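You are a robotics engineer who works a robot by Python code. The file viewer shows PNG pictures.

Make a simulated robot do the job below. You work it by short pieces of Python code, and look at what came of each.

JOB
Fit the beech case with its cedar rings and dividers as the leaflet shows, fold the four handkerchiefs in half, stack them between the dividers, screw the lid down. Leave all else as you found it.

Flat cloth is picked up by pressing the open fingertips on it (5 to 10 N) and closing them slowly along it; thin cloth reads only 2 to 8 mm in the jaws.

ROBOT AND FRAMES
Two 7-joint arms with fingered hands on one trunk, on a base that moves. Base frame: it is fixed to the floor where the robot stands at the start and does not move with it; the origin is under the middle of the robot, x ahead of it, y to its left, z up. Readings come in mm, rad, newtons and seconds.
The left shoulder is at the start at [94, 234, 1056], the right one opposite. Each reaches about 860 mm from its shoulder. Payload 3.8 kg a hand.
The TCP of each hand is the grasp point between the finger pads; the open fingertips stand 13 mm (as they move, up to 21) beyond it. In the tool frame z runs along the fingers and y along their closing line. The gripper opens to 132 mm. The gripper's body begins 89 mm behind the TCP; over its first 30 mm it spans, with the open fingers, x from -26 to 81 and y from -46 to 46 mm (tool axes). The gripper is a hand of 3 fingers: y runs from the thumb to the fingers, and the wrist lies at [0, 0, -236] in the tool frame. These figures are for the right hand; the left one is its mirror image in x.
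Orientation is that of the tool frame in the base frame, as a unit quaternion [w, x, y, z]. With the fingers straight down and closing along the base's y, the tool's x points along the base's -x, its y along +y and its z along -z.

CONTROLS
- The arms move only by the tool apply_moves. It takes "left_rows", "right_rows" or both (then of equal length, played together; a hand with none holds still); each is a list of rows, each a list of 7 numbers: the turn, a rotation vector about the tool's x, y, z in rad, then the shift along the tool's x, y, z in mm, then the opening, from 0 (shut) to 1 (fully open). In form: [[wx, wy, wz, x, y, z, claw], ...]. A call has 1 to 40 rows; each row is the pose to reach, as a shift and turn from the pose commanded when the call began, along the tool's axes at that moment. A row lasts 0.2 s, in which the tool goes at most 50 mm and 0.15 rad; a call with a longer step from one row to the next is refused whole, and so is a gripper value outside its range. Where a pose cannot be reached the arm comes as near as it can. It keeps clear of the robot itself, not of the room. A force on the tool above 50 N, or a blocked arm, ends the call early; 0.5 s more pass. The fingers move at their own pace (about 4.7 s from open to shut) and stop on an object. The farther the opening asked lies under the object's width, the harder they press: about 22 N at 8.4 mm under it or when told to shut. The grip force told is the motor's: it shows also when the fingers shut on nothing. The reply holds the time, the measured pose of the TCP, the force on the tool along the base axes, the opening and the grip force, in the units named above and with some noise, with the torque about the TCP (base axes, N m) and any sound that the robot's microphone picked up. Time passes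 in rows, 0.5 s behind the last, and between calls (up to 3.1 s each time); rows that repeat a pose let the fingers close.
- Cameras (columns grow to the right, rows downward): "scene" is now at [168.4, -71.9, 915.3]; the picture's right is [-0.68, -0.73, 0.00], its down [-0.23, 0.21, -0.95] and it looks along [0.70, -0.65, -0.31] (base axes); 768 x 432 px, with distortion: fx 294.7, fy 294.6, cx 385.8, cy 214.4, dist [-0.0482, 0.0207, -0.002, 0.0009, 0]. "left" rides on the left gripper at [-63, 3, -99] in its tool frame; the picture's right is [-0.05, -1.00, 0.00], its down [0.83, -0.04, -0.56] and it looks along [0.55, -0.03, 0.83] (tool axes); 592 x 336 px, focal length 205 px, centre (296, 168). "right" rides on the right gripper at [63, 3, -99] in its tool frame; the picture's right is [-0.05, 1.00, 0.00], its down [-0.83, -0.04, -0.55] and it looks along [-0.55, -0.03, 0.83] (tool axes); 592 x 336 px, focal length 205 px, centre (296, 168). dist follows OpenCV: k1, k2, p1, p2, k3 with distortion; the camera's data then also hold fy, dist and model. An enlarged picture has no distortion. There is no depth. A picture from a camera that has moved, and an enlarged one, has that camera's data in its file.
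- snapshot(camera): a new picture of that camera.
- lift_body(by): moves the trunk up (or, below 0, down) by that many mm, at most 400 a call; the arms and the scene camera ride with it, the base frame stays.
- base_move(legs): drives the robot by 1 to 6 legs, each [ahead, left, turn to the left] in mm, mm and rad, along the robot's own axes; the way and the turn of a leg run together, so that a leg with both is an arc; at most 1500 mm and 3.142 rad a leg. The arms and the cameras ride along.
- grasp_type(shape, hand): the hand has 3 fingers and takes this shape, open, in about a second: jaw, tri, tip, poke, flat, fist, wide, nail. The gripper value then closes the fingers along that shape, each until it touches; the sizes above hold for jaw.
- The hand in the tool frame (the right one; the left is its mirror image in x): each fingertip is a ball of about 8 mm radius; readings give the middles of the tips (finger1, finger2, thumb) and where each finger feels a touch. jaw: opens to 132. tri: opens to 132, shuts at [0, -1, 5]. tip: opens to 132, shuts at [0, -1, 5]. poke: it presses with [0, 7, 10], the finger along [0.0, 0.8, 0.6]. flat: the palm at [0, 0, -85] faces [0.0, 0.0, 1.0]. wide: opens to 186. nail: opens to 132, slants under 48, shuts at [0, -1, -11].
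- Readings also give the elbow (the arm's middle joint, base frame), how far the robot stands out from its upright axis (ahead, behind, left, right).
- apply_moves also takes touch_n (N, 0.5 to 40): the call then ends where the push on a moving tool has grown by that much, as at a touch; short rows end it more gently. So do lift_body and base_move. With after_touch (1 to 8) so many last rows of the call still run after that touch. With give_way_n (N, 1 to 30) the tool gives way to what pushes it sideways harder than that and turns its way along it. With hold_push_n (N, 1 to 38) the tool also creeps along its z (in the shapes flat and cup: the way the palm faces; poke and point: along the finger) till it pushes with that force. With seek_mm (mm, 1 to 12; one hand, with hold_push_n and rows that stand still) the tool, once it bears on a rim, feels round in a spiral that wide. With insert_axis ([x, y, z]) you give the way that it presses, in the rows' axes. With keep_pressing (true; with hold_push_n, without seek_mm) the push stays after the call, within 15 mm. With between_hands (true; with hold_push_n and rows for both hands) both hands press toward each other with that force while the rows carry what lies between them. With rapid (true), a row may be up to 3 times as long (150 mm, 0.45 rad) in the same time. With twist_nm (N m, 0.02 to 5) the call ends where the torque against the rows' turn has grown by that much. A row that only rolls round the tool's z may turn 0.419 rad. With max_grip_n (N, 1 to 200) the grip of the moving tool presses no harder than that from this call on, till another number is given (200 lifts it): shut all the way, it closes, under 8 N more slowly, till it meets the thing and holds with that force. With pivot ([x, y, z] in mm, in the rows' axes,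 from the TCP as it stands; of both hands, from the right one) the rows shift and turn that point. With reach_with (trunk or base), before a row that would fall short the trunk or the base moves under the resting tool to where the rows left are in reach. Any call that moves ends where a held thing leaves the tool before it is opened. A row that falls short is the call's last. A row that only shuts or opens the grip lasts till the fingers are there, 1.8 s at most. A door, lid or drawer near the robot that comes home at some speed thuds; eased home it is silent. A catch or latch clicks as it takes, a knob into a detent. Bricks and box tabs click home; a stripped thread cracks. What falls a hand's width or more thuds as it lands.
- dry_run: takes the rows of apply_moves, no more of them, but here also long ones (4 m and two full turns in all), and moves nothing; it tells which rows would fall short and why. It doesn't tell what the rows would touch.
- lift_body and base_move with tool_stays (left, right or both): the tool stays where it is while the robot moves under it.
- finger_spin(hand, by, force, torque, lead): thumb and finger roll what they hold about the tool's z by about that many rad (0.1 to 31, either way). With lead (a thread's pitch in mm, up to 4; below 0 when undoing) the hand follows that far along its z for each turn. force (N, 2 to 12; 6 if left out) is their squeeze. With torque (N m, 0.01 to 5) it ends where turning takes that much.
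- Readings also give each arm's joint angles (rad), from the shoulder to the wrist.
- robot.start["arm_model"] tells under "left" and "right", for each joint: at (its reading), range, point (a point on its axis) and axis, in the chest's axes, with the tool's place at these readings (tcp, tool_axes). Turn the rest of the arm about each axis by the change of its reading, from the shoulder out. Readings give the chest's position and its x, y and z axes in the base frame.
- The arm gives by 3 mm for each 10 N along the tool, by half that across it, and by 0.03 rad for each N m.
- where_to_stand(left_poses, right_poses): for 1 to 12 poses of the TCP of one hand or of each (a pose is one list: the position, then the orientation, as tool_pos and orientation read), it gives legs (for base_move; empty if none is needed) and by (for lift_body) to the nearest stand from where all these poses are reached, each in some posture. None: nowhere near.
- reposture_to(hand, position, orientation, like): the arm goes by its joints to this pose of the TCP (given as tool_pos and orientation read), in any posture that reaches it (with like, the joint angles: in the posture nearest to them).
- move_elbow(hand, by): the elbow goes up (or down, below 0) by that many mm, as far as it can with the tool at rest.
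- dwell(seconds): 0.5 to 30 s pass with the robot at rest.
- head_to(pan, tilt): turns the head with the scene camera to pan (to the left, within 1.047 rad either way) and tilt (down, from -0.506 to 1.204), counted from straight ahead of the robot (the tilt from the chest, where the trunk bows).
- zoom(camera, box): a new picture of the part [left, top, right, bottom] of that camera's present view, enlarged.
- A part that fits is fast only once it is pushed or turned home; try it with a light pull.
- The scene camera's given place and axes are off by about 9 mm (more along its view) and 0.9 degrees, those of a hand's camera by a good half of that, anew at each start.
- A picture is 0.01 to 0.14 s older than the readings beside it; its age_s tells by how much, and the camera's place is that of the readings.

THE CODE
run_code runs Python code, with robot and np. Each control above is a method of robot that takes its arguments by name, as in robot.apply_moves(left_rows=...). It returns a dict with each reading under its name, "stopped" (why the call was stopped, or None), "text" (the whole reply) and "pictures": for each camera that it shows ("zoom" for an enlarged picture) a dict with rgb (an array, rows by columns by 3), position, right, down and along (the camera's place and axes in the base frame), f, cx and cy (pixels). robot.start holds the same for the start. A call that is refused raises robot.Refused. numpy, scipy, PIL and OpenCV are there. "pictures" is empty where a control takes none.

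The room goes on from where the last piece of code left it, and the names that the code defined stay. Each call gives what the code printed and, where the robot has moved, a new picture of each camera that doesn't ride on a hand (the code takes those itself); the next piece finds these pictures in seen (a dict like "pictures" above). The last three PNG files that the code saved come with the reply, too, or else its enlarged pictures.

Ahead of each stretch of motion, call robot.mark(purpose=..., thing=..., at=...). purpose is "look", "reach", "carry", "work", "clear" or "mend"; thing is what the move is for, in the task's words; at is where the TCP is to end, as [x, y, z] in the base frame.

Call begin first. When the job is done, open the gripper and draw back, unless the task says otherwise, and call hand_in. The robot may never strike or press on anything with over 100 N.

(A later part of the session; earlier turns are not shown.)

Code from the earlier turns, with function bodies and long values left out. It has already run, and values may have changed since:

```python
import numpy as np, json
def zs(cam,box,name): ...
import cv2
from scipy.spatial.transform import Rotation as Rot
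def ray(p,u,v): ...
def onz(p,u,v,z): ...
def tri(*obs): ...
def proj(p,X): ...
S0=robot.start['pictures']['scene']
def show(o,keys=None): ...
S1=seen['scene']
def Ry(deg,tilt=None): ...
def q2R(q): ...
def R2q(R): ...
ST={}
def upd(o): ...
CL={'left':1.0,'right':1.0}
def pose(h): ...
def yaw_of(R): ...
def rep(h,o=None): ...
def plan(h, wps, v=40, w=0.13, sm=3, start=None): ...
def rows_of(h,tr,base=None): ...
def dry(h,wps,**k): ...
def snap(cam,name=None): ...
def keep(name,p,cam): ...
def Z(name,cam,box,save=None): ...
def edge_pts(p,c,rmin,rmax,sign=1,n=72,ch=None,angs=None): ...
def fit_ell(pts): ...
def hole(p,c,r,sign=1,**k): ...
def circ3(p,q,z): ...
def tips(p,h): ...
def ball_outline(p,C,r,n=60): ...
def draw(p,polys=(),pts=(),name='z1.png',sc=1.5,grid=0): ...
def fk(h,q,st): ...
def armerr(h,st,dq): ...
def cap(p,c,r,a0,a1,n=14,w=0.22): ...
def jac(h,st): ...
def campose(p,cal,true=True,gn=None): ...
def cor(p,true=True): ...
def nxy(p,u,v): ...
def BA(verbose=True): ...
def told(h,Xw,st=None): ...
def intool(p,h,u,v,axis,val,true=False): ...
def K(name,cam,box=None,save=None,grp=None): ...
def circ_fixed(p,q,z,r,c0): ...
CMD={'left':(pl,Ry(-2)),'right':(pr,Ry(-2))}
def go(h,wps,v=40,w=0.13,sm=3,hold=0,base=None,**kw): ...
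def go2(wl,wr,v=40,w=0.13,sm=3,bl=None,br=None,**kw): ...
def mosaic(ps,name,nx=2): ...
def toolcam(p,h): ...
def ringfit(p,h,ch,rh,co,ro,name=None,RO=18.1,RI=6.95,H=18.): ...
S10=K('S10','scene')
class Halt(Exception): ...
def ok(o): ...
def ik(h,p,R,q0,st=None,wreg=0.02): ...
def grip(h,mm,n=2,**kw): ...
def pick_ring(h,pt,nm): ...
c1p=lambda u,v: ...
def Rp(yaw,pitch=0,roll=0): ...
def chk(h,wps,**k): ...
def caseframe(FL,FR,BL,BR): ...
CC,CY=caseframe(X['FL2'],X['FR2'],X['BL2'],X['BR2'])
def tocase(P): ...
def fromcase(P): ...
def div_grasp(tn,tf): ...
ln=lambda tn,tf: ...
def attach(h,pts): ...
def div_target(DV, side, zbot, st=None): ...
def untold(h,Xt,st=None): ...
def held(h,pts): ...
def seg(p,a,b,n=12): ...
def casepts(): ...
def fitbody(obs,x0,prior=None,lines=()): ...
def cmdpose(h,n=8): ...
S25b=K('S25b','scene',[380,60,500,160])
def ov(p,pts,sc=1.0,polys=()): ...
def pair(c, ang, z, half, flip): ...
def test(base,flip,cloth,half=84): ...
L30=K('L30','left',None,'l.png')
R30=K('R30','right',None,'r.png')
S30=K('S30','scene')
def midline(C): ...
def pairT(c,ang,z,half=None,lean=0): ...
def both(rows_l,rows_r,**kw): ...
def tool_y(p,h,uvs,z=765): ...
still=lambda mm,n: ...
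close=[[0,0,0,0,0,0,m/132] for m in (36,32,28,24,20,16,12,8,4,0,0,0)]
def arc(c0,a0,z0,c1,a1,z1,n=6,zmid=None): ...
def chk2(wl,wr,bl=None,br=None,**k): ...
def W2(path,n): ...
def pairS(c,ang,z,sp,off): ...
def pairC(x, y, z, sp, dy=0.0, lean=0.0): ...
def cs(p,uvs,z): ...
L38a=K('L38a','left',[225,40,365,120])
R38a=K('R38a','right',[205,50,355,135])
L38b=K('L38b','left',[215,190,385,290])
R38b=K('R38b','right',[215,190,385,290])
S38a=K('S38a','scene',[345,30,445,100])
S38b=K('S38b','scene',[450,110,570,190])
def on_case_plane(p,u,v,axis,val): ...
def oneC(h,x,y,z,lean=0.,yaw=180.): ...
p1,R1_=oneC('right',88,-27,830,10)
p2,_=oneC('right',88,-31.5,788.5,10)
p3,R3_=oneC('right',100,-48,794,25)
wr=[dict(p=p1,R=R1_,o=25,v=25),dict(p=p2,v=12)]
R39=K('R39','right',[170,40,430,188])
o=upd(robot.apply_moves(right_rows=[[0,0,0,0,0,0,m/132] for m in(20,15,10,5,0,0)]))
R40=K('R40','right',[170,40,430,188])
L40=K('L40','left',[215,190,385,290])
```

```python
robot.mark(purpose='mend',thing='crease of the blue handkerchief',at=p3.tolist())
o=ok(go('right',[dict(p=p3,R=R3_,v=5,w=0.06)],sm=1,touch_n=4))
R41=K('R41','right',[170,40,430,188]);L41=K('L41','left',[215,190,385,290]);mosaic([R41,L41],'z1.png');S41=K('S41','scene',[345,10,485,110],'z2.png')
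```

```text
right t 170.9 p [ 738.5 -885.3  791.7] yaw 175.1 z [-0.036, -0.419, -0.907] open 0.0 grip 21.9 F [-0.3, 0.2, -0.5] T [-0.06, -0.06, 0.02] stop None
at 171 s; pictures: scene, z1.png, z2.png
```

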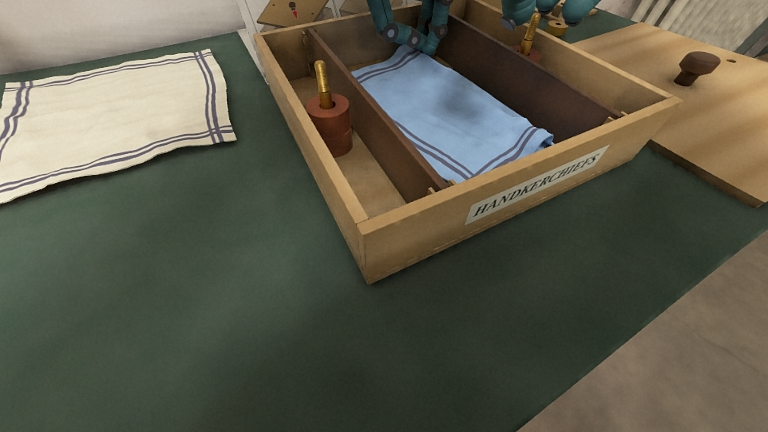

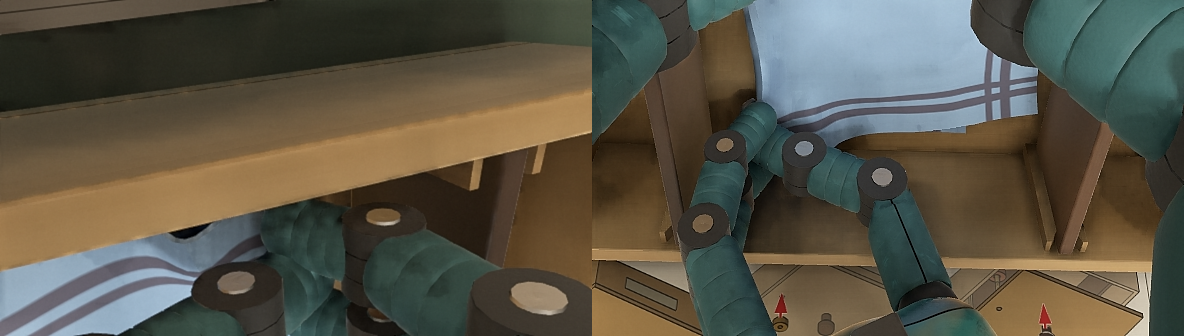

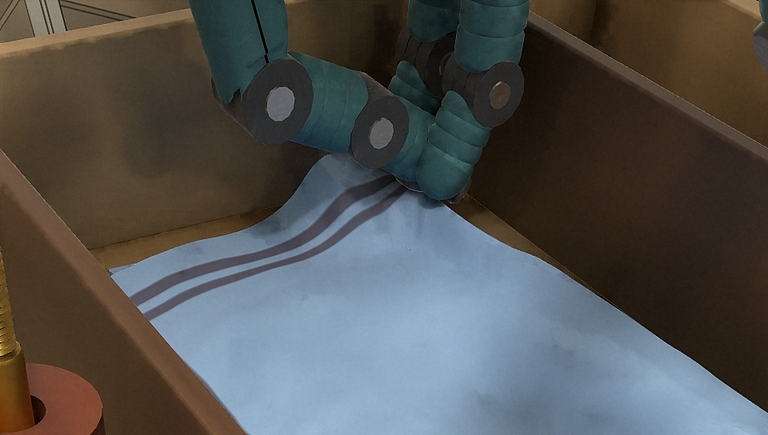

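```python
def RC(yaw,lean=0,pitch=0): return Rot.from_euler('z',CY).as_matrix()@Rot.from_euler('x',-lean,degrees=True).as_matrix()@Rot.from_euler('y',-pitch,degrees=True).as_matrix()@Ry(yaw)
Rf=RC(90,12,12);ft=np.array([-12,16,4.7])
def tipat(x,y,z): return told('right',fromcase([x,y,z]))-Rf@ft
f0=tipat(62,55.5,783)
Pc=tocase(untold('right',f0));Rc_=Rot.from_euler('z',-CY).as_matrix()@Rf
for n,t_ in dict(outer=[-12,16,4.7],inner=[12,16,4.7],thumb=[0,-17,3.7],disc=[-21,45,-42],disc2=[-21,31,-12],tdisc=[-9,-29,-14],tdisc2=[-9,-49,-42]).items(): print(n,Pc+Rc_@np.array(t_))
pa,Ra=oneC('right',100,-44,795,25)
wr=[dict(p=pa,o=16,n=3),dict(p=oneC('right',92,-22,840)[0],R=RC(180,15),v=22),dict(p=f0+[0,-8,58],R=Rf),dict(p=f0+[0,0,30],v=14),dict(p=f0+[0,0,4],v=12)]
chk('right',wr+[dict(p=tipat(74,39,776))],sm=2,start=CMD['right'])
robot.mark(purpose='mend',thing='overhanging corner of the blue handkerchief',at=f0.tolist())
o=ok(go('right',wr,sm=2,base=CMD['right']))
L42=K('L42','left',[215,190,425,310]);R42=K('R42','right');mosaic([L42,R42],'z1.png');S42=K('S42','scene',[300,10,485,130],'z2.png')
```

```text
outer [ 61.9  55.5 783.1]
inner [ 61.9  32.  788.1]
thumb [ 94.   45.4 793.2]
disc [ 23.9  72.5 820. ]
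disc2 [ 43.8  67.  794.1]
tdisc [102.1  58.3 810.7]
tdisc2 [115.8  64.9 841.6]
right t 176.7 p [ 722.6 -790.4  794.9] yaw 87.8 z [0.193, -0.22, -0.956] open 16.1 grip 0.0 F [-0.6, 0.2, -0.3] T [-0.04, -0.12, 0.02] stop None
at 177 s; pictures: scene, z1.png, z2.png
```

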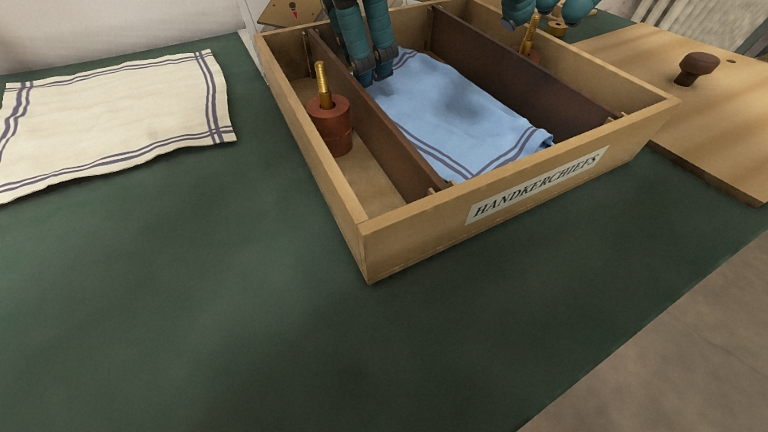

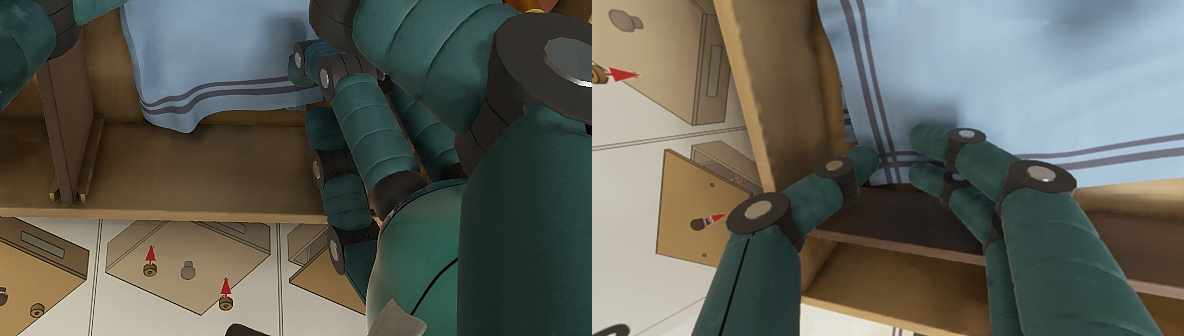

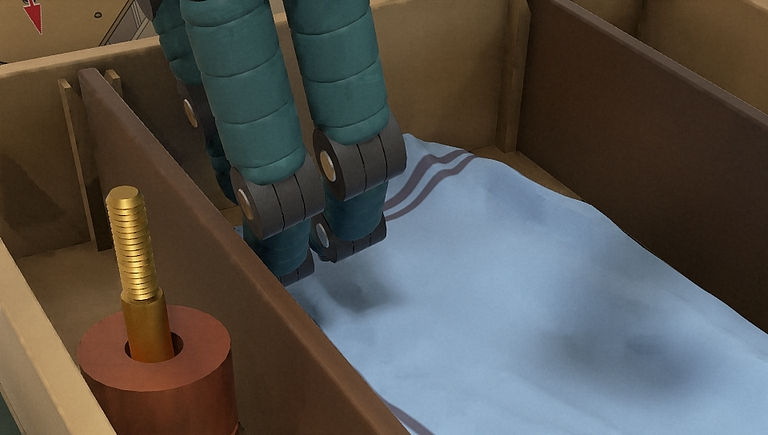

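```python
robot.mark(purpose='mend',thing='overhanging corner of the blue handkerchief',at=tipat(74,38,776).tolist())
o=go('right',[dict(p=tipat(62,55.5,772.5),R=Rf,v=2.5)],sm=0,touch_n=2.0)
b=(cmdpose('right',4),Rf);print(b[0],tocase(untold('right',pose('right')[0]+Rf@ft)))
d=fromcase([12,-18,0])-fromcase([0,0,0]);d[2]=-0.4
o=go('right',[dict(p=b[0]+d,v=4)],sm=1,base=b)
L43=K('L43','left',[215,190,425,310]);R43=K('R43','right');mosaic([L43,R43],'z1.png');S43=K('S43','scene',[300,10,485,130],'z2.png')
```

```text
right t 178.4 p [ 723.2 -790.1  786.4] yaw 87.7 z [0.19, -0.22, -0.957] open 15.7 grip 0.0 F [-0.4, 0.2, 0.0] T [-0.03, -0.09, 0.0] stop stopped in row 6 (right hand): the force on the tool changed by as much as was asked; the commanded pose now lies on the row's line, as far along as the tool got
    {'stopped in row 6 (right hand)': "the force on the tool changed by as much as was asked; the commanded pose now lies on the row's line, as far along as the tool got"}
[ 722.7 -790.8  786. ] [ 62.5  56.  778.1]
right t 180.1 p [ 733.2 -809.6  786.3] yaw 87.6 z [0.189, -0.219, -0.957] open 16.8 grip 0.0 F [-0.9, 0.6, 1.3] T [-0.03, -0.1, 0.02] stop None
at 180 s; pictures: scene, z1.png, z2.png
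```

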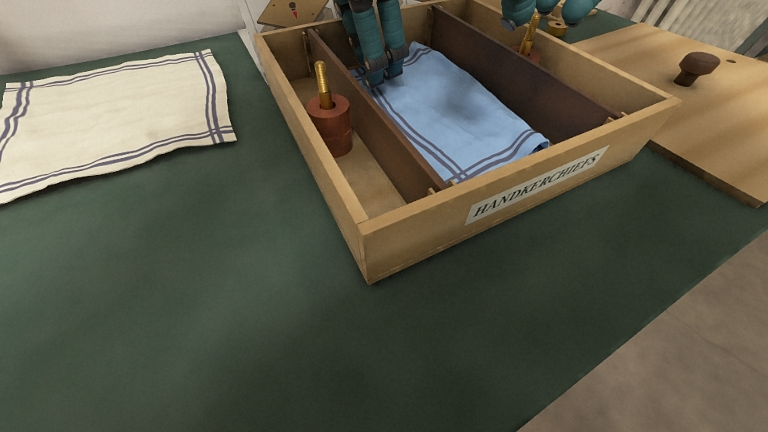

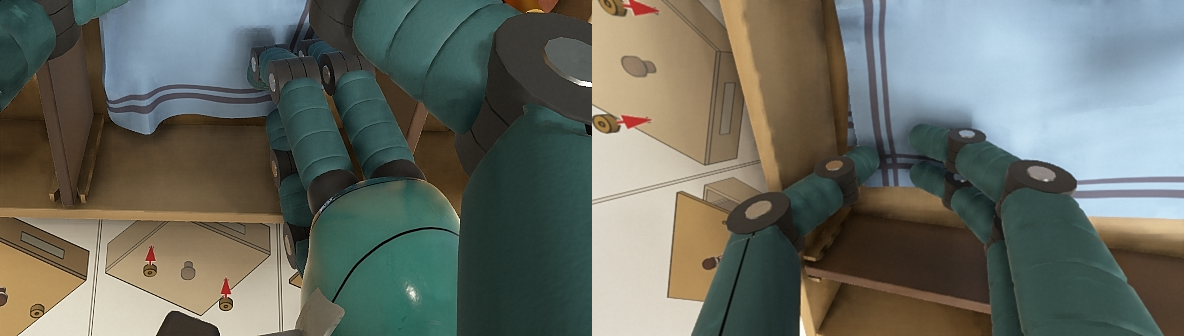

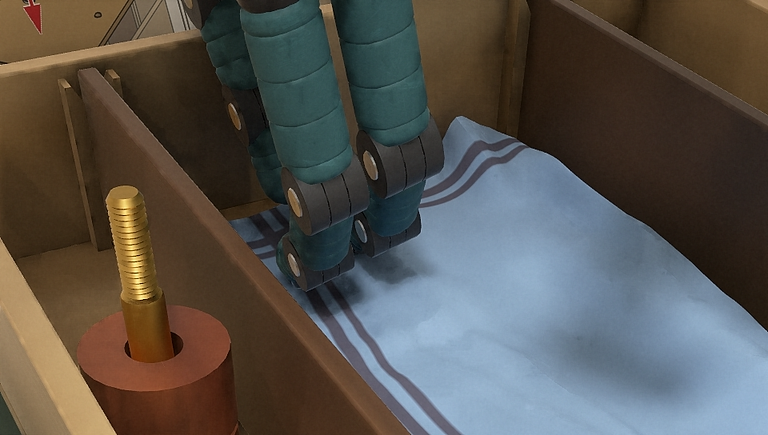

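```python
b=CMD['right'];pu,_=oneC('right',85,40,900)
robot.mark(purpose='clear',thing='blue handkerchief',at=pu.tolist())
o=ok(go('right',[dict(p=b[0]+[0,0,30],v=15),dict(p=pu,R=Ry(86),o=36,v=30)],sm=2,base=b))
L44a=K('L44a','left',[225,40,365,120]);L44b=K('L44b','left',[215,190,385,290]);R44=K('R44','right');R44a=K('R44a','right',[170,20,330,150]);mosaic([L44a,L44b,R44,R44a],'z1.png');S44=K('S44','scene',[300,20,600,220],'z2.png')
```

```text
right t 182.0 p [ 731.6 -796.6  898.4] yaw 85.9 z [-0.001, 0.004, -1.0] open 35.0 grip 0.0 F [-0.1, -0.2, -0.2] T [0.03, -0.03, -0.01] stop None
at 182 s; pictures: scene, z1.png, z2.png
```

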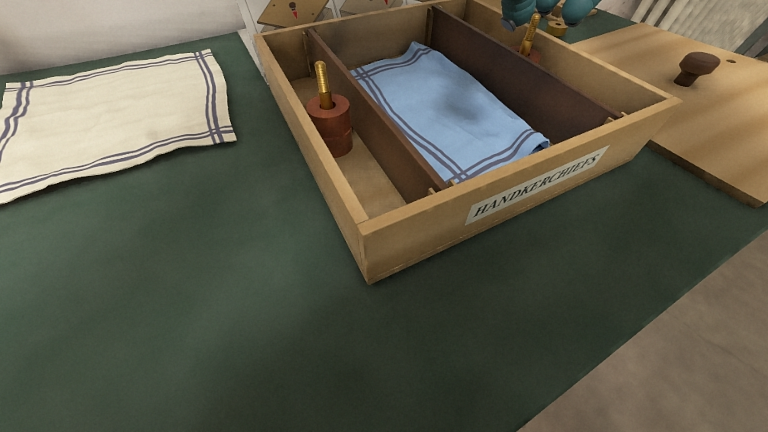

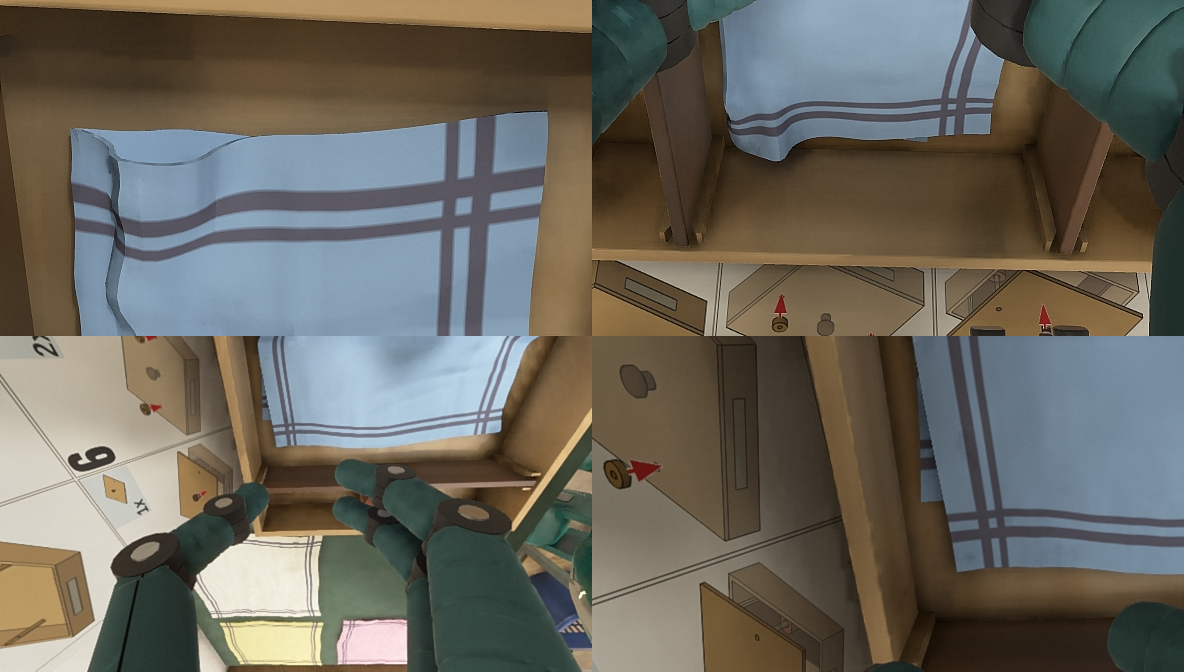

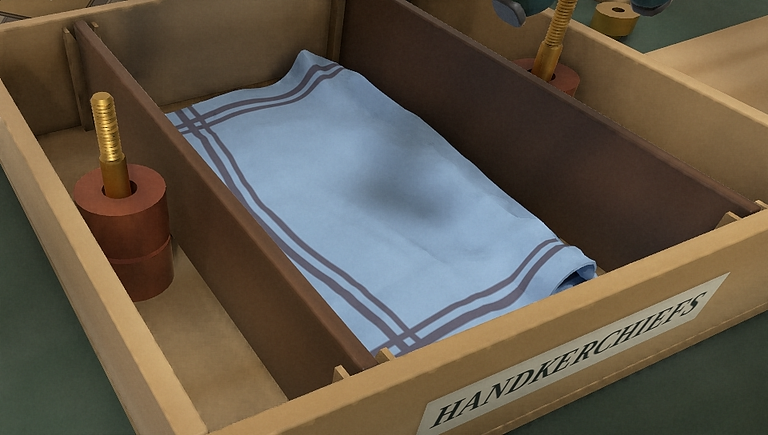

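```python
print('far top',tocase(tri((cor(L44b),398,134),(cor(R44a),365,236))[0]),'far bottom',tocase(tri((cor(L44b),336,141),(cor(R44a),330,165))[0]))
print('near top',cs(L44a,[(548,111)],773),'near crease',cs(L44a,[(72,128)],771),'far crease',cs(L44b,[(137,130)],780))
S45=K('S45','scene',[0,30,260,220],'z1.png');R45=K('R45','right',[190,190,420,336],'z2.png')
q=cor(S45);print([tri((q,*a),*b_) for a,b_ in []])
for n,w in dict(NL=[732.8,-415.9,763.6],NR=[713.6,-644.7,764.9],FL=[963.6,-434.4,765.7],FR=[944,-663,764]).items(): print(n,proj(q,w),proj(cor(R45),w))
```

```text
far top [110.2  52.6 775.4] far bottom [121.9  25.3 770.8]
near top [array([-114.7,   47.7,  773. ])] near crease [array([-106.5,  -59. ,  771. ])] far crease [array([107.2, -62.7, 780. ])]
[]
NL [-122.3  446.6] [331.8 206.4]
NR [560.4 252.2] [339.9  20.7]
FL [ 37.4 127.6] [ 83.  211.9]
FR [493.8  44.8] [-8.7 29.5]
at 182 s; pictures: z1.png, z2.png
```

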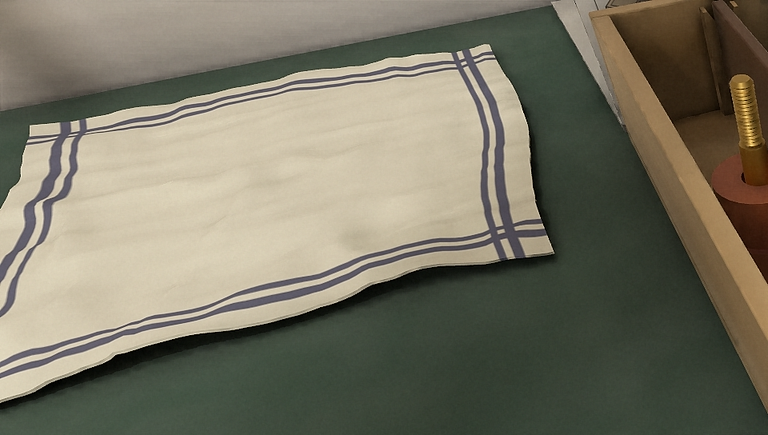

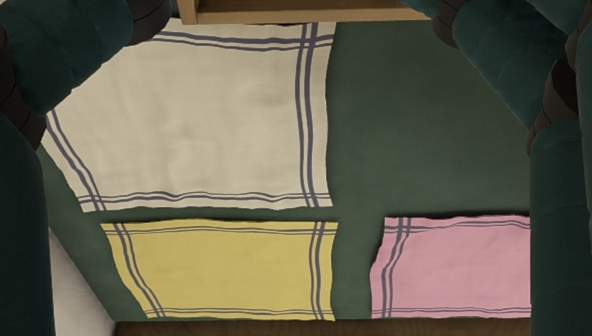

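```python
Cw=dict(NL=tri((cor(L30),433,60),(cor(S30),129,119),(cor(R45),333,206)),NR=tri((cor(R30),170,75),(cor(S30),357,99),(cor(S45),554,254)),FL=tri((cor(S45),30,124),(cor(R45),83,211),(cor(S30),187,15)),FR=tri((cor(S45),490,44),(cor(S30),348,8),(cor(L30),508,211)))
for k,v in Cw.items():print(k,v)
Cw={k:v[0] for k,v in Cw.items()};Cw['FR']=onz(cor(S45),490,44,764);Cw['FL']=onz(cor(R45),83,211,764);print(Cw,midline(Cw))
c,an,_,_=midline(Cw)
def swing(c1,a1,z1,n=6,sp=170,bulge=(0,0),zmid=None,yawR=None):
    pl_,Rl_=pose('left');pr_,Rr_=pose('right');c0=(pl_+pr_)/2;d=pl_-pr_;a0=np.degrees(np.arctan2(d[1],d[0]))%360;s0=np.linalg.norm(d[:2])
    yl=yaw_of(Rl_)%360;yr=yaw_of(Rr_)%360;out=[]
    for f in np.linspace(0,1,n+1)[1:]:
        cc=c0[:2]*(1-f)+np.array(c1[:2])*f+np.array(bulge)*4*f*(1-f);a_=a0+(a1-a0)*f;z=c0[2]+(z1-c0[2])*f+(0 if zmid is None else zmid*4*f*(1-f));s_=(s0+(sp-s0)*f)/2+8*4*f*(1-f)
        dd=np.array([np.cos(np.radians(a_)),np.sin(np.radians(a_))])
        out.append(((np.r_[cc+s_*dd,z],Ry(yl+(a1-yl)*f)),(np.r_[cc-s_*dd,z],Ry(yr+(a1-yr)*f))))
    return out
HALF=84
path=swing(c,an,880,bulge=(-25,0),zmid=15);path+=[pairT(c,an,830)]
wl,wr=W2(path,2.1)
for w_ in wl+wr: w_['o']=36
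el,er=W2([pairT(c,an,768)],2);chk2(wl+el,wr+er)
robot.mark(purpose='reach',thing='white handkerchief',at=pairT(c,an,772)[1][0].tolist())
o=ok(go2(wl,wr))
L46=K('L46','left');R46=K('R46','right');mosaic([L46,R46],'z1.png')
```

```text
NL (array([ 732.2, -416.1,  763.8]), [0.9, 0.3, 0.6])
NR (array([ 713.4, -643.8,  765.1]), [2.6, 0.9, 1.8])
FL (array([ 964.9, -432.4,  766.2]), [1.3, 2.1, 1.1])
FR (array([ 953.9, -662.4,  761.1]), [0.9, 1.1, 0.2])
{'NL': array([ 732.2, -416.1,  763.8]), 'NR': array([ 713.4, -643.8,  765.1]), 'FL': array([ 964.8, -432.7,  764. ]), 'FR': array([ 946.3, -661.2,  764. ])} (array([ 839.2, -538.4,  764.2]), np.float64(85.32204135393444), np.float64(228.88828058914353), np.float64(233.38660761202078))
left t 186.1 p [ 849.4 -453.6  833.1] yaw 85.3 z [0.004, 0.034, -0.999] open 35.0 grip 0.0 F [-0.6, -4.3, 2.2] T [0.76, -0.1, 0.02] stop None
right t 186.1 p [ 830.4 -623.3  826.7] yaw 85.2 z [0.0, 0.0, -1.0] open 35.0 grip 0.0 F [-0.6, 0.4, 0.1] T [-0.06, -0.1, -0.01] stop None
at 186 s; pictures: scene, z1.png
```

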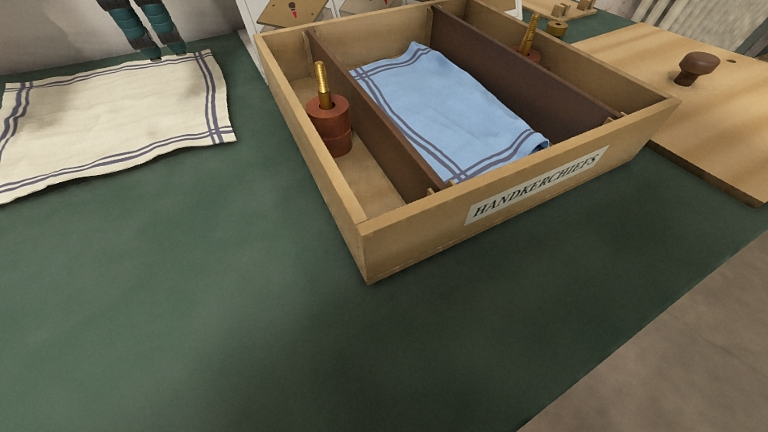

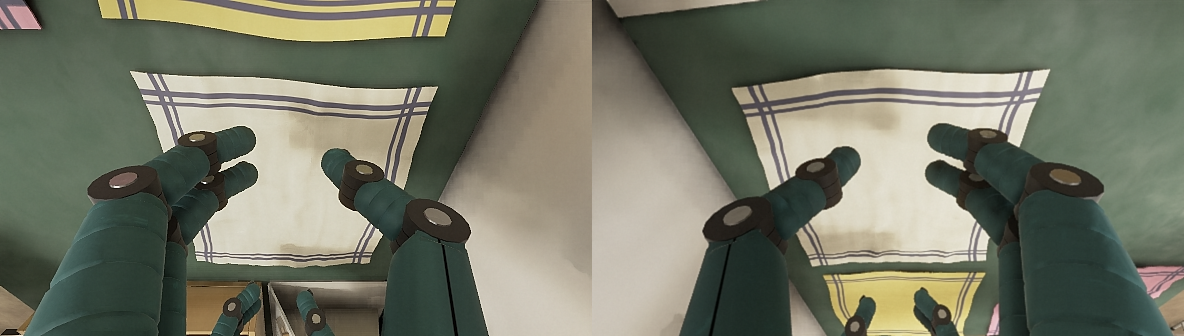

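```python
def crop(p,box,sc=4): 
    return cv2.resize(p['rgb'][box[1]:box[3],box[0]:box[2]],None,fx=sc,fy=sc,interpolation=cv2.INTER_CUBIC)
mosaic([crop(S0,[220,0,340,100]),crop(S1,[110,0,230,100]),crop(S10,[50,5,170,105])],'z1.png',3)
show(ST,['left_joint','left_elbow','left_wrist']);print(fk('left',ST['left_joint angles'],ST)[2])
```

```text
left_wrist_force [-0.6, -4.3, 2.2]
left_wrist_torque [0.76, -0.1, 0.02]
left_joint angles [2.112, 0.738, -2.096, 1.302, -1.065, 1.028, 0.689]
left_elbow [642.0, -300.7, 1215.0]
[[ 306.7 -428.8 1123.3]
 [ 333.  -368.9 1145.3]
 [ 422.2 -342.8 1171.9]
 [ 641.9 -302.1 1215.5]
 [ 723.9 -344.4 1177.5]
 [ 848.5 -461.8 1069.7]
 [ 848.7 -460.  1014.8]]
at 186 s; pictures: z1.png
```

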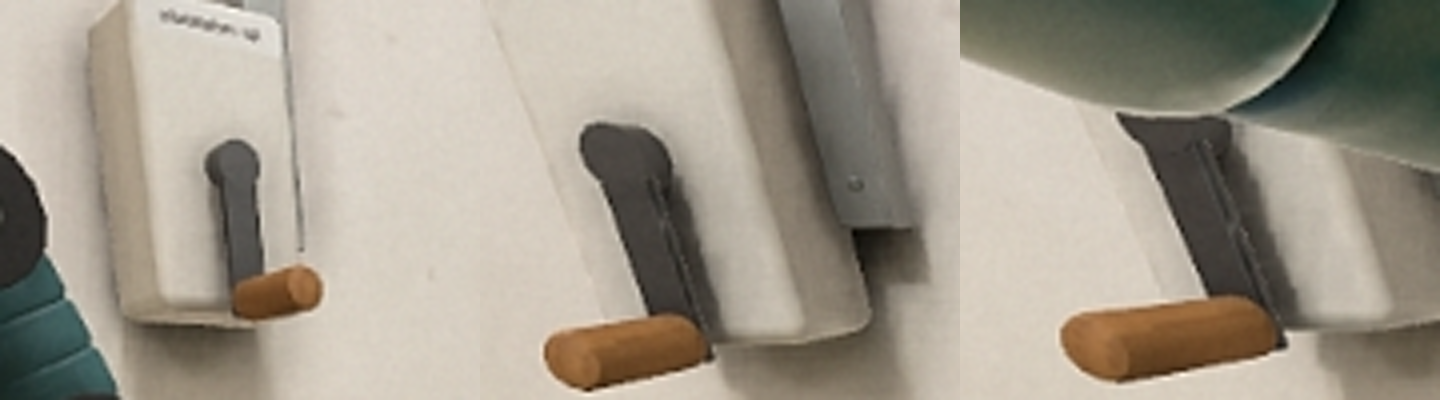

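```python
f0_=lambda u,v:(220+u/4,v/4);f1_=lambda u,v:(110+(u-480)/4,v/4);f2_=lambda u,v:(50+(u-960)/4,5+v/4)
q0,q1_,q2=cor(S0),cor(S1),cor(S10)
print('handle tip',tri((q0,*f0_(305,288)),(q1_,*f1_(570,360)),(q2,*f2_(1092,348))))
print('handle root',tri((q0,*f0_(245,302)),(q1_,*f1_(685,340)),(q2,*f2_(1250,322))))
print('hub',tri((q0,*f0_(232,166)),(q1_,*f1_(610,152))))
print('box bottom right front',tri((q1_,*f1_(800,335)),(q2,*f2_(1388,322))),'bottom left front',tri((q0,*f0_(160,305)),(q1_,*f1_(620,340))))
print('back right',tri((q1_,*f1_(868,322)),(q0,*f0_(290,315))))
```

```text
handle tip (array([ 832.4, -420.1, 1004.4]), [0.9, 0.6, 0.4])
handle root (array([ 917.7, -423.5, 1004.5]), [0.6, 0.5, 1.0])
hub (array([ 914.4, -422. , 1079.6]), [1.7, 1.7])
box bottom right front (array([ 929.2, -471.4, 1003.7]), [0.5, 0.5]) bottom left front (array([ 944.2, -380.9, 1002.2]), [0.5, 0.5])
back right (array([ 981.1, -485.1, 1005.3]), [0.1, 0.1])
at 186 s; pictures: none, as the robot has not moved
```

```python
ux=np.array([np.cos(np.radians(an-90)),np.sin(np.radians(an-90)),0])
c1_=c-78*ux
bl=CMD['left'];br=CMD['right']
lA,rA=pairT(c1_,an,825);lB,rB=pairT(c1_,an,783)
wl=[dict(p=bl[0]+[-8,-14,0],v=12),dict(p=lA[0]+[0,-10,3],v=25),dict(p=lB[0],R=lB[1],v=16)];wr=[dict(p=br[0]+[-8,-4,0],n=1.3),dict(p=rA[0],v=25),dict(p=rB[0],R=rB[1],v=16)]
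el,er=W2([pairT(c1_,an,769),pairT(c1_-130*ux,an,769)],2);chk2(wl+el,wr+er,bl,br,sm=1)
robot.mark(purpose='mend',thing='near hem of the white handkerchief, clear of the wall crank',at=rB[0].tolist())
o=ok(go2(wl,wr,sm=1,bl=bl,br=br))
L47=K('L47','left');R47=K('R47','right');mosaic([L47,R47],'z1.png');show(o,['joint a','elbow'])
print('camera housing low point',[on_case_plane(S25b,1400-768,418,0,x) for x in(-150,-130)], tocase(S25b['st']['right_tool_pos']))
```

```text
left t 188.3 p [ 769.6 -444.3  783.7] yaw 85.4 z [-0.001, 0.001, -1.0] open 35.0 grip 0.0 F [0.2, -0.1, -0.2] T [-0.01, 0.04, 0.01] stop None
right t 188.3 p [ 753.6 -617.3  780.4] yaw 85.2 z [-0.003, 0.0, -1.0] open 35.0 grip 0.1 F [0.0, -0.3, 0.1] T [0.05, -0.01, 0.0] stop None
left_joint angles [2.142, 0.824, -2.227, 1.67, -1.218, 0.778, 0.937]
left_elbow [633.1, -274.9, 1225.0]
right_joint angles [1.473, 0.532, -1.122, 1.524, -1.929, 1.595, 1.326]
right_elbow [632.0, -890.9, 1020.0]
camera housing low point [array([-150. ,  -81. ,  959.9]), array([-130. ,  -88.4,  946. ])] [-50.7 -83.6 872.7]
at 188 s; pictures: scene, z1.png
```

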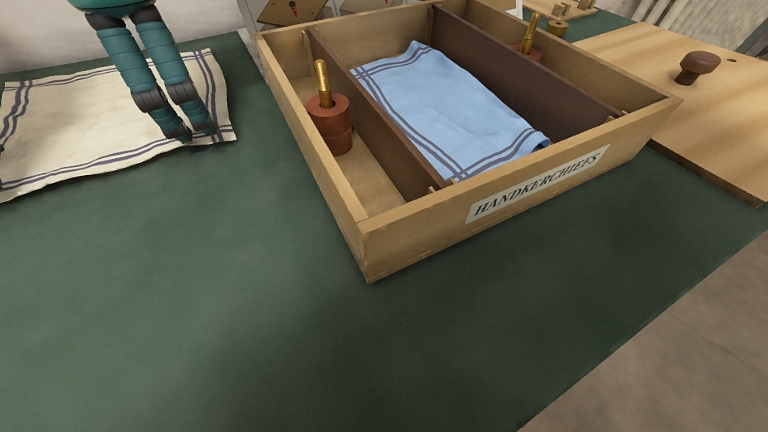

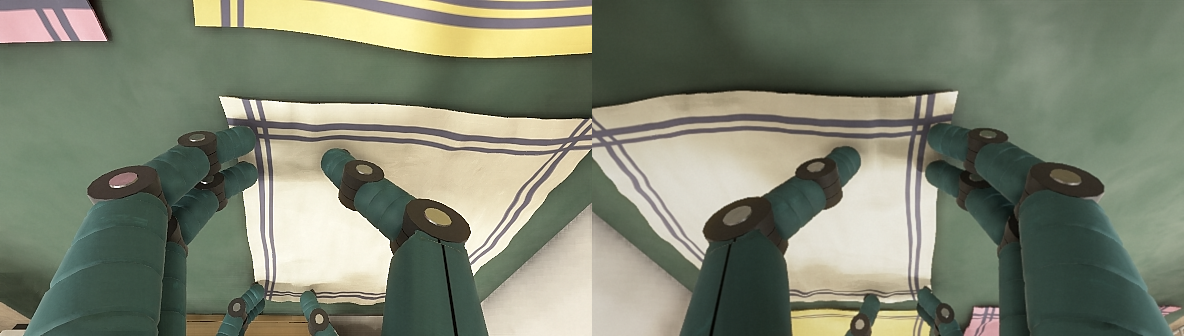

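```python
def drag_rows(h,vec,n=11,pre=4):
    R=CMD[h][1];s_=(1-np.cos(np.linspace(0,np.pi,n+1)[1:]))/2
    return [[0,0,0,0,0,0,CL[h]]]*pre+[[0,0,0,*map(float,R.T@(vec*f)),CL[h]] for f in s_]
robot.mark(purpose='work',thing='slide the white handkerchief out from under the wall crank',at=(rB[0]-130*ux-[0,0,9]).tolist())
o=ok(both(drag_rows('left',-130*ux),drag_rows('right',-130*ux),hold_push_n=3))
L48=K('L48','left');R48=K('R48','right');mosaic([L48,R48],'z1.png')
```

```text
left t 191.8 p [ 640.1 -434.2  773. ] yaw 85.4 z [0.001, -0.001, -1.0] open 36.4 grip 0.0 F [1.8, -0.6, 2.6] T [0.0, 0.09, 0.0] stop None
right t 191.8 p [ 624.4 -606.8  771.2] yaw 85.3 z [-0.003, 0.0, -1.0] open 37.1 grip 0.1 F [1.5, 0.1, 3.6] T [0.01, 0.06, 0.0] stop None
    {'left_touch': [[-13.5, 24.2, 14.4], [8.9, 24.9, 13.6], None], 'right_touch': [[11.8, 23.8, 14.4], [-11.4, 28.1, 14.3], None]}
at 192 s; pictures: scene, z1.png
```

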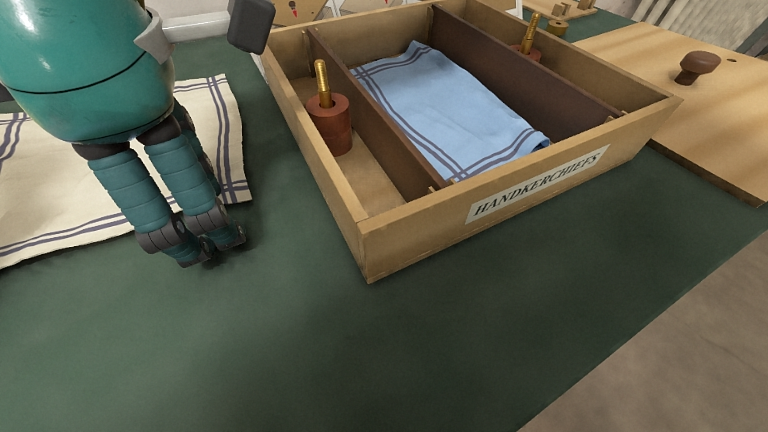

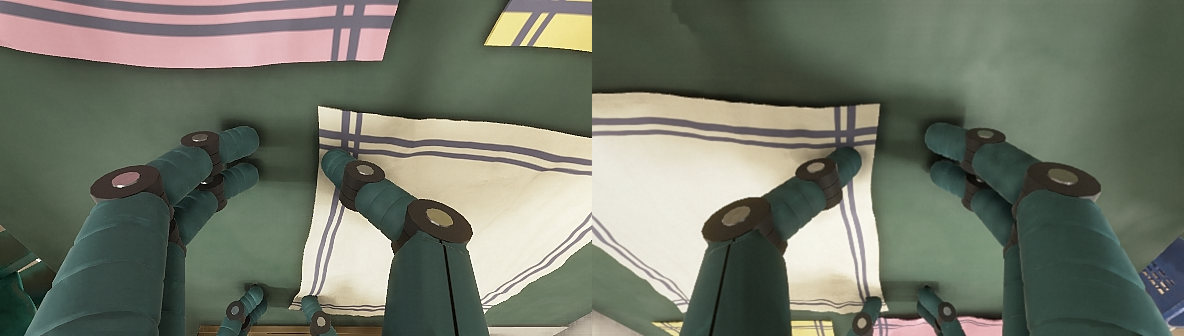

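```python
qL,qR,qS=cor(L48),cor(R48),cor(K('S48','scene'))
Cw=dict(NL=onz(qL,318,106,763.5),NR=onz(qR,288,103,764.5),FR=onz(qS,226,73,763))
print(Cw,tri((qR,288,103),(qS,252,201)),tri((qS,226,73),(qL,482,310)))
Cw['FL']=Cw['NL']+Cw['FR']-Cw['NR'];d=Cw['NL']-Cw['NR'];an=np.degrees(np.arctan2(d[1],d[0]));ux=np.array([np.cos(np.radians(an-90)),np.sin(np.radians(an-90)),0])
c=(Cw['NL']+Cw['NR'])/2+114.5*ux;print(c,an,np.linalg.norm(d),midline(Cw))
assert c[0]<768
bl=(cmdpose('left',4),CMD['left'][1]);br=(cmdpose('right',4),CMD['right'][1])
lA,rA=pairT(c,an,792);lB,rB=pairT(c,an,784)
wl=[dict(p=bl[0]+[0,0,20],v=14),dict(p=lA[0],R=lA[1],v=32),dict(p=lB[0],v=10)];wr=[dict(p=br[0]+[0,0,20],v=14),dict(p=rA[0],R=rA[1],v=32),dict(p=rB[0],v=10)]
robot.mark(purpose='reach',thing='white handkerchief',at=(rB[0]-[0,0,10]).tolist())
o=ok(go2(wl,wr,sm=1,bl=bl,br=br))
L49=K('L49','left');R49=K('R49','right');mosaic([L49,R49],'z1.png')
```

```text
{'NL': array([ 655.2, -407.6,  763.5]), 'NR': array([ 627.3, -637.2,  764.5]), 'FR': array([ 860.8, -664.5,  763. ])} (array([ 627.9, -634.7,  762.8]), [2.0, 2.0]) (array([ 861.8, -664.4,  760.1]), [2.3, 2.3])
[ 754.9 -536.2  764. ] 83.07256057010811 231.28282273800426 (array([ 758. , -536. ,  763.2]), np.float64(83.07256057010807), np.float64(231.28066087258364), np.float64(235.1453986086275))
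left t 194.1 p [ 766.1 -450.4  784.1] yaw 83.0 z [0.004, -0.002, -1.0] open 36.8 grip 0.0 F [0.2, 0.2, -0.2] T [-0.05, 0.05, 0.0] stop None
right t 194.1 p [ 743.7 -620.4  781.6] yaw 83.1 z [0.0, 0.0, -1.0] open 36.8 grip 0.0 F [-0.1, -0.1, -0.2] T [0.02, -0.03, 0.01] stop None
at 194 s; pictures: scene, z1.png
```

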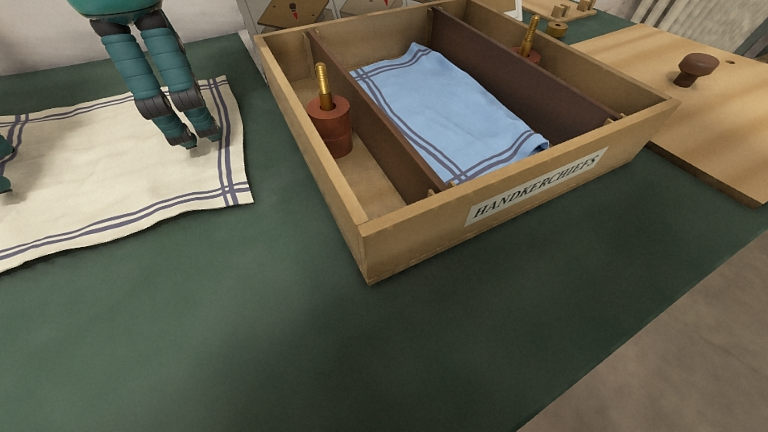

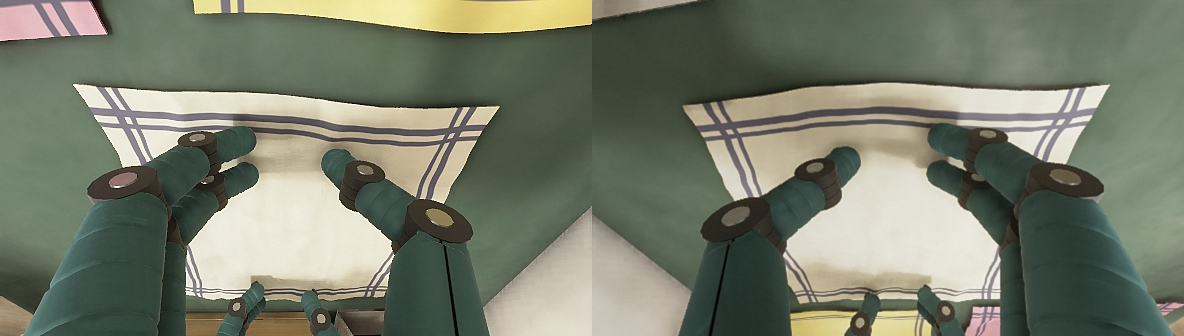

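```python
a_=tool_y(L49,'left',[(73,84),(500,106)],764);b_=tool_y(R49,'right',[(91,106),(517,85)],764);print(a_,b_)
def press(dyl,dyr,tl=0.,tr=0.,N=8,n=7):
    T0={h:(np.array(ST[h+'_wrist_force']),np.array(ST[h+'_wrist_torque'])) for h in('left','right')}
    o=both([[tl,0,0,0,dyl,0,CL['left']]]*n,[[tr,0,0,0,dyr,0,CL['right']]]*n,hold_push_n=N,max_grip_n=25);return T0
def balance(T0):
    out={}
    for h in('left','right'):
        R=pose(h)[1];F=R.T@(np.array(ST[h+'_wrist_force'])-T0[h][0]);T=R.T@(np.array(ST[h+'_wrist_torque'])-T0[h][1])
        Tx=T[0]+0.013*F[1];yc=1000*Tx/F[2];print(h,'F',F,'T',np.round(T,2).tolist(),'centre of pressure y %.1f mm'%yc);out[h]=Tx
    return out
dyl=float(np.clip((a_[0][1]+a_[1][1])/2+0.5,-4,4));dyr=float(np.clip((b_[0][1]+b_[1][1])/2+0.5,-4,4));print(dyl,dyr)
robot.mark(purpose='work',thing='pinch the white handkerchief at its midline',at=(rB[0]-[0,0,11]).tolist())
T0=press(dyl,dyr,0.,-0.007);Tb=balance(T0)
```

```text
[array([-32.4, 114.8,  19.7]), array([ -32.3, -117.2,   20.7])] [array([  31.8, -115.1,   20.2]), array([ 31.1, 113.4,  19.2])]
-0.7000000000000028 -0.3499999999999943
left t 196.0 p [ 766.3 -450.7  772.3] yaw 83.0 z [-0.003, 0.0, -1.0] open 37.1 grip 0.1 F [0.0, 2.8, 8.5] T [0.04, 0.28, -0.06] stop None
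right t 196.0 p [ 743.5 -620.1  770.6] yaw 83.2 z [-0.008, 0.003, -1.0] open 36.0 grip 0.1 F [-0.3, -1.7, 10.3] T [-0.03, -0.02, 0.0] stop None
    {'left_mean force': [-0.16, 1.4, 5.31], 'right_mean force': [-0.43, -0.88, 5.7]}
left F [-2.6  0.5 -8.7] T [-0.24, -0.06, 0.06] centre of pressure y 26.7 mm
right F [  1.6   0.1 -10.5] T [-0.0, 0.05, 0.01] centre of pressure y 0.3 mm
at 196 s; pictures: scene
```

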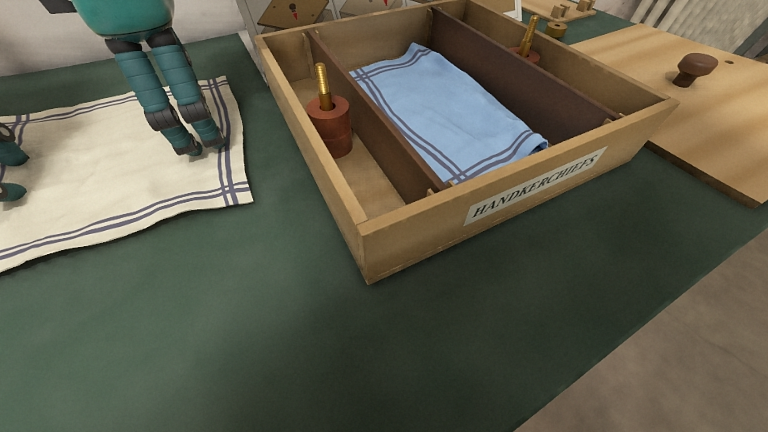

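```python
def rebalance(T0,tl,tr,N=8):
    both([[tl,0,0,0,0,0,CL['left']]]*3,[[tr,0,0,0,0,0,CL['right']]]*3,hold_push_n=N);return balance(T0)
Tb=rebalance(T0,-0.009,0.)
if max(abs(v) for v in Tb.values())>0.13: raise Halt('unbalanced')
close=[[0,0,0,0,0,0,m/132] for m in (32,28,24,20,16,12,8,4,0,0,0)]
o=both(close,close,hold_push_n=8);show(o,['finger','touch'])
L50=K('L50','left');R50=K('R50','right');L50a=K('L50a','left',[200,90,400,204]);R50a=K('R50a','right',[200,90,400,204]);mosaic([L50,R50,L50a,R50a],'z1.png')
```

```text
left t 197.1 p [ 766.4 -450.8  773.2] yaw 83.0 z [-0.008, 0.006, -1.0] open 36.4 grip 0.0 F [0.6, 1.3, 6.4] T [0.09, 0.2, -0.03] stop None
right t 197.1 p [ 743.5 -620.1  770.5] yaw 83.2 z [-0.007, 0.005, -1.0] open 37.1 grip 0.0 F [-0.8, -0.7, 6.0] T [0.07, 0.13, 0.03] stop None
    {'left_mean force': [0.68, 1.54, 7.47], 'right_mean force': [-0.44, -1.08, 6.88]}
left F [-1.2 -0.2 -6.6] T [-0.17, -0.12, 0.03] centre of pressure y 25.5 mm
right F [ 0.7  0.7 -6.2] T [-0.16, -0.03, -0.02] centre of pressure y 25.2 mm
Traceback (most recent call last):
  File "code94", line 5, in <module>
    if max(abs(v) for v in Tb.values())>0.13: raise Halt('unbalanced')
                                              ^^^^^^^^^^^^^^^^^^^^^^^^
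Halt: unbalanced
at 197 s; pictures: scene
```

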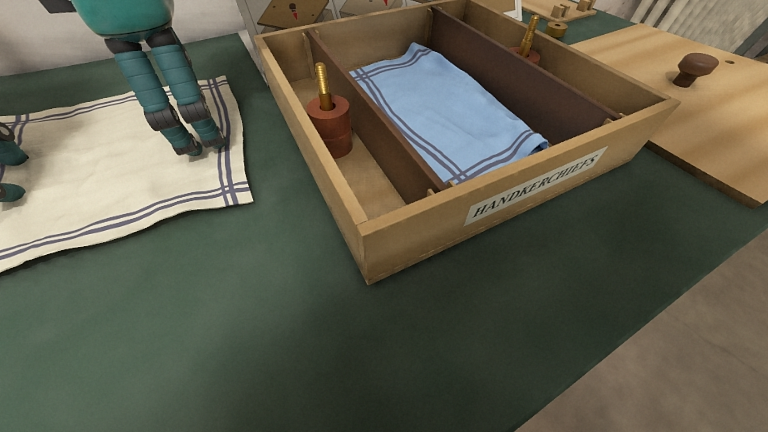

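```python
Tb=rebalance(T0,-0.016,-0.011)
```

```text
left t 198.2 p [ 766.9 -450.9  773. ] yaw 82.9 z [-0.017, 0.004, -1.0] open 35.3 grip 0.1 F [0.4, 2.1, 7.4] T [0.01, 0.07, -0.01] stop None
right t 198.2 p [ 743.1 -620.   770. ] yaw 83.4 z [-0.017, 0.004, -1.0] open 34.6 grip 1.0 F [-0.4, -1.3, 8.2] T [0.0, -0.08, 0.0] stop None
    {'left_mean force': [0.85, 2.04, 7.3], 'right_mean force': [-0.38, -1.44, 7.87], 'right_touch': [None, None, [2.9, -28.3, 14.2]]}
left F [-1.9  0.2 -7.6] T [-0.03, -0.06, 0.01] centre of pressure y 3.3 mm
right F [ 1.2  0.3 -8.4] T [0.05, 0.01, 0.01] centre of pressure y -6.7 mm
at 198 s; pictures: scene
```

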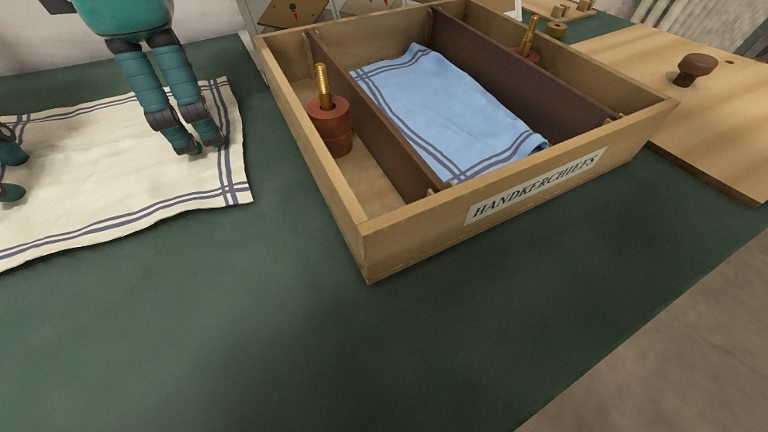

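```python
close=[[0,0,0,0,0,0,m/132] for m in (32,28,24,20,16,12,8,4,0,0,0)]
o=both(close,close,hold_push_n=8);show(o,['finger','touch'])
L50=K('L50','left');R50=K('R50','right');L50a=K('L50a','left',[200,90,400,204]);R50a=K('R50a','right',[200,90,400,204]);mosaic([L50,R50,L50a,R50a],'z1.png')
```

```text
left t 202.7 p [ 766.1 -451.5  770.3] yaw 83.0 z [-0.018, 0.005, -1.0] open 5.9 grip 22.1 F [-2.5, 0.3, 8.8] T [0.05, 0.13, -0.01] stop None
right t 202.7 p [ 742.7 -619.3  768.3] yaw 83.4 z [-0.018, 0.005, -1.0] open 5.9 grip 22.1 F [0.4, 1.3, 8.1] T [0.05, 0.0, 0.0] stop None
    {'left_mean force': [-0.47, 0.13, 7.54], 'right_mean force': [-1.12, 0.2, 7.58]}
left_fingertips [[-12.5, 8.3, 2.8], [11.0, 6.4, 3.2], [-0.2, -4.2, 1.3]]
right_fingertips [[12.3, 5.9, 2.5], [-11.6, 6.7, 2.4], [0.1, -4.3, 0.4]]
at 203 s; pictures: scene, z1.png
```

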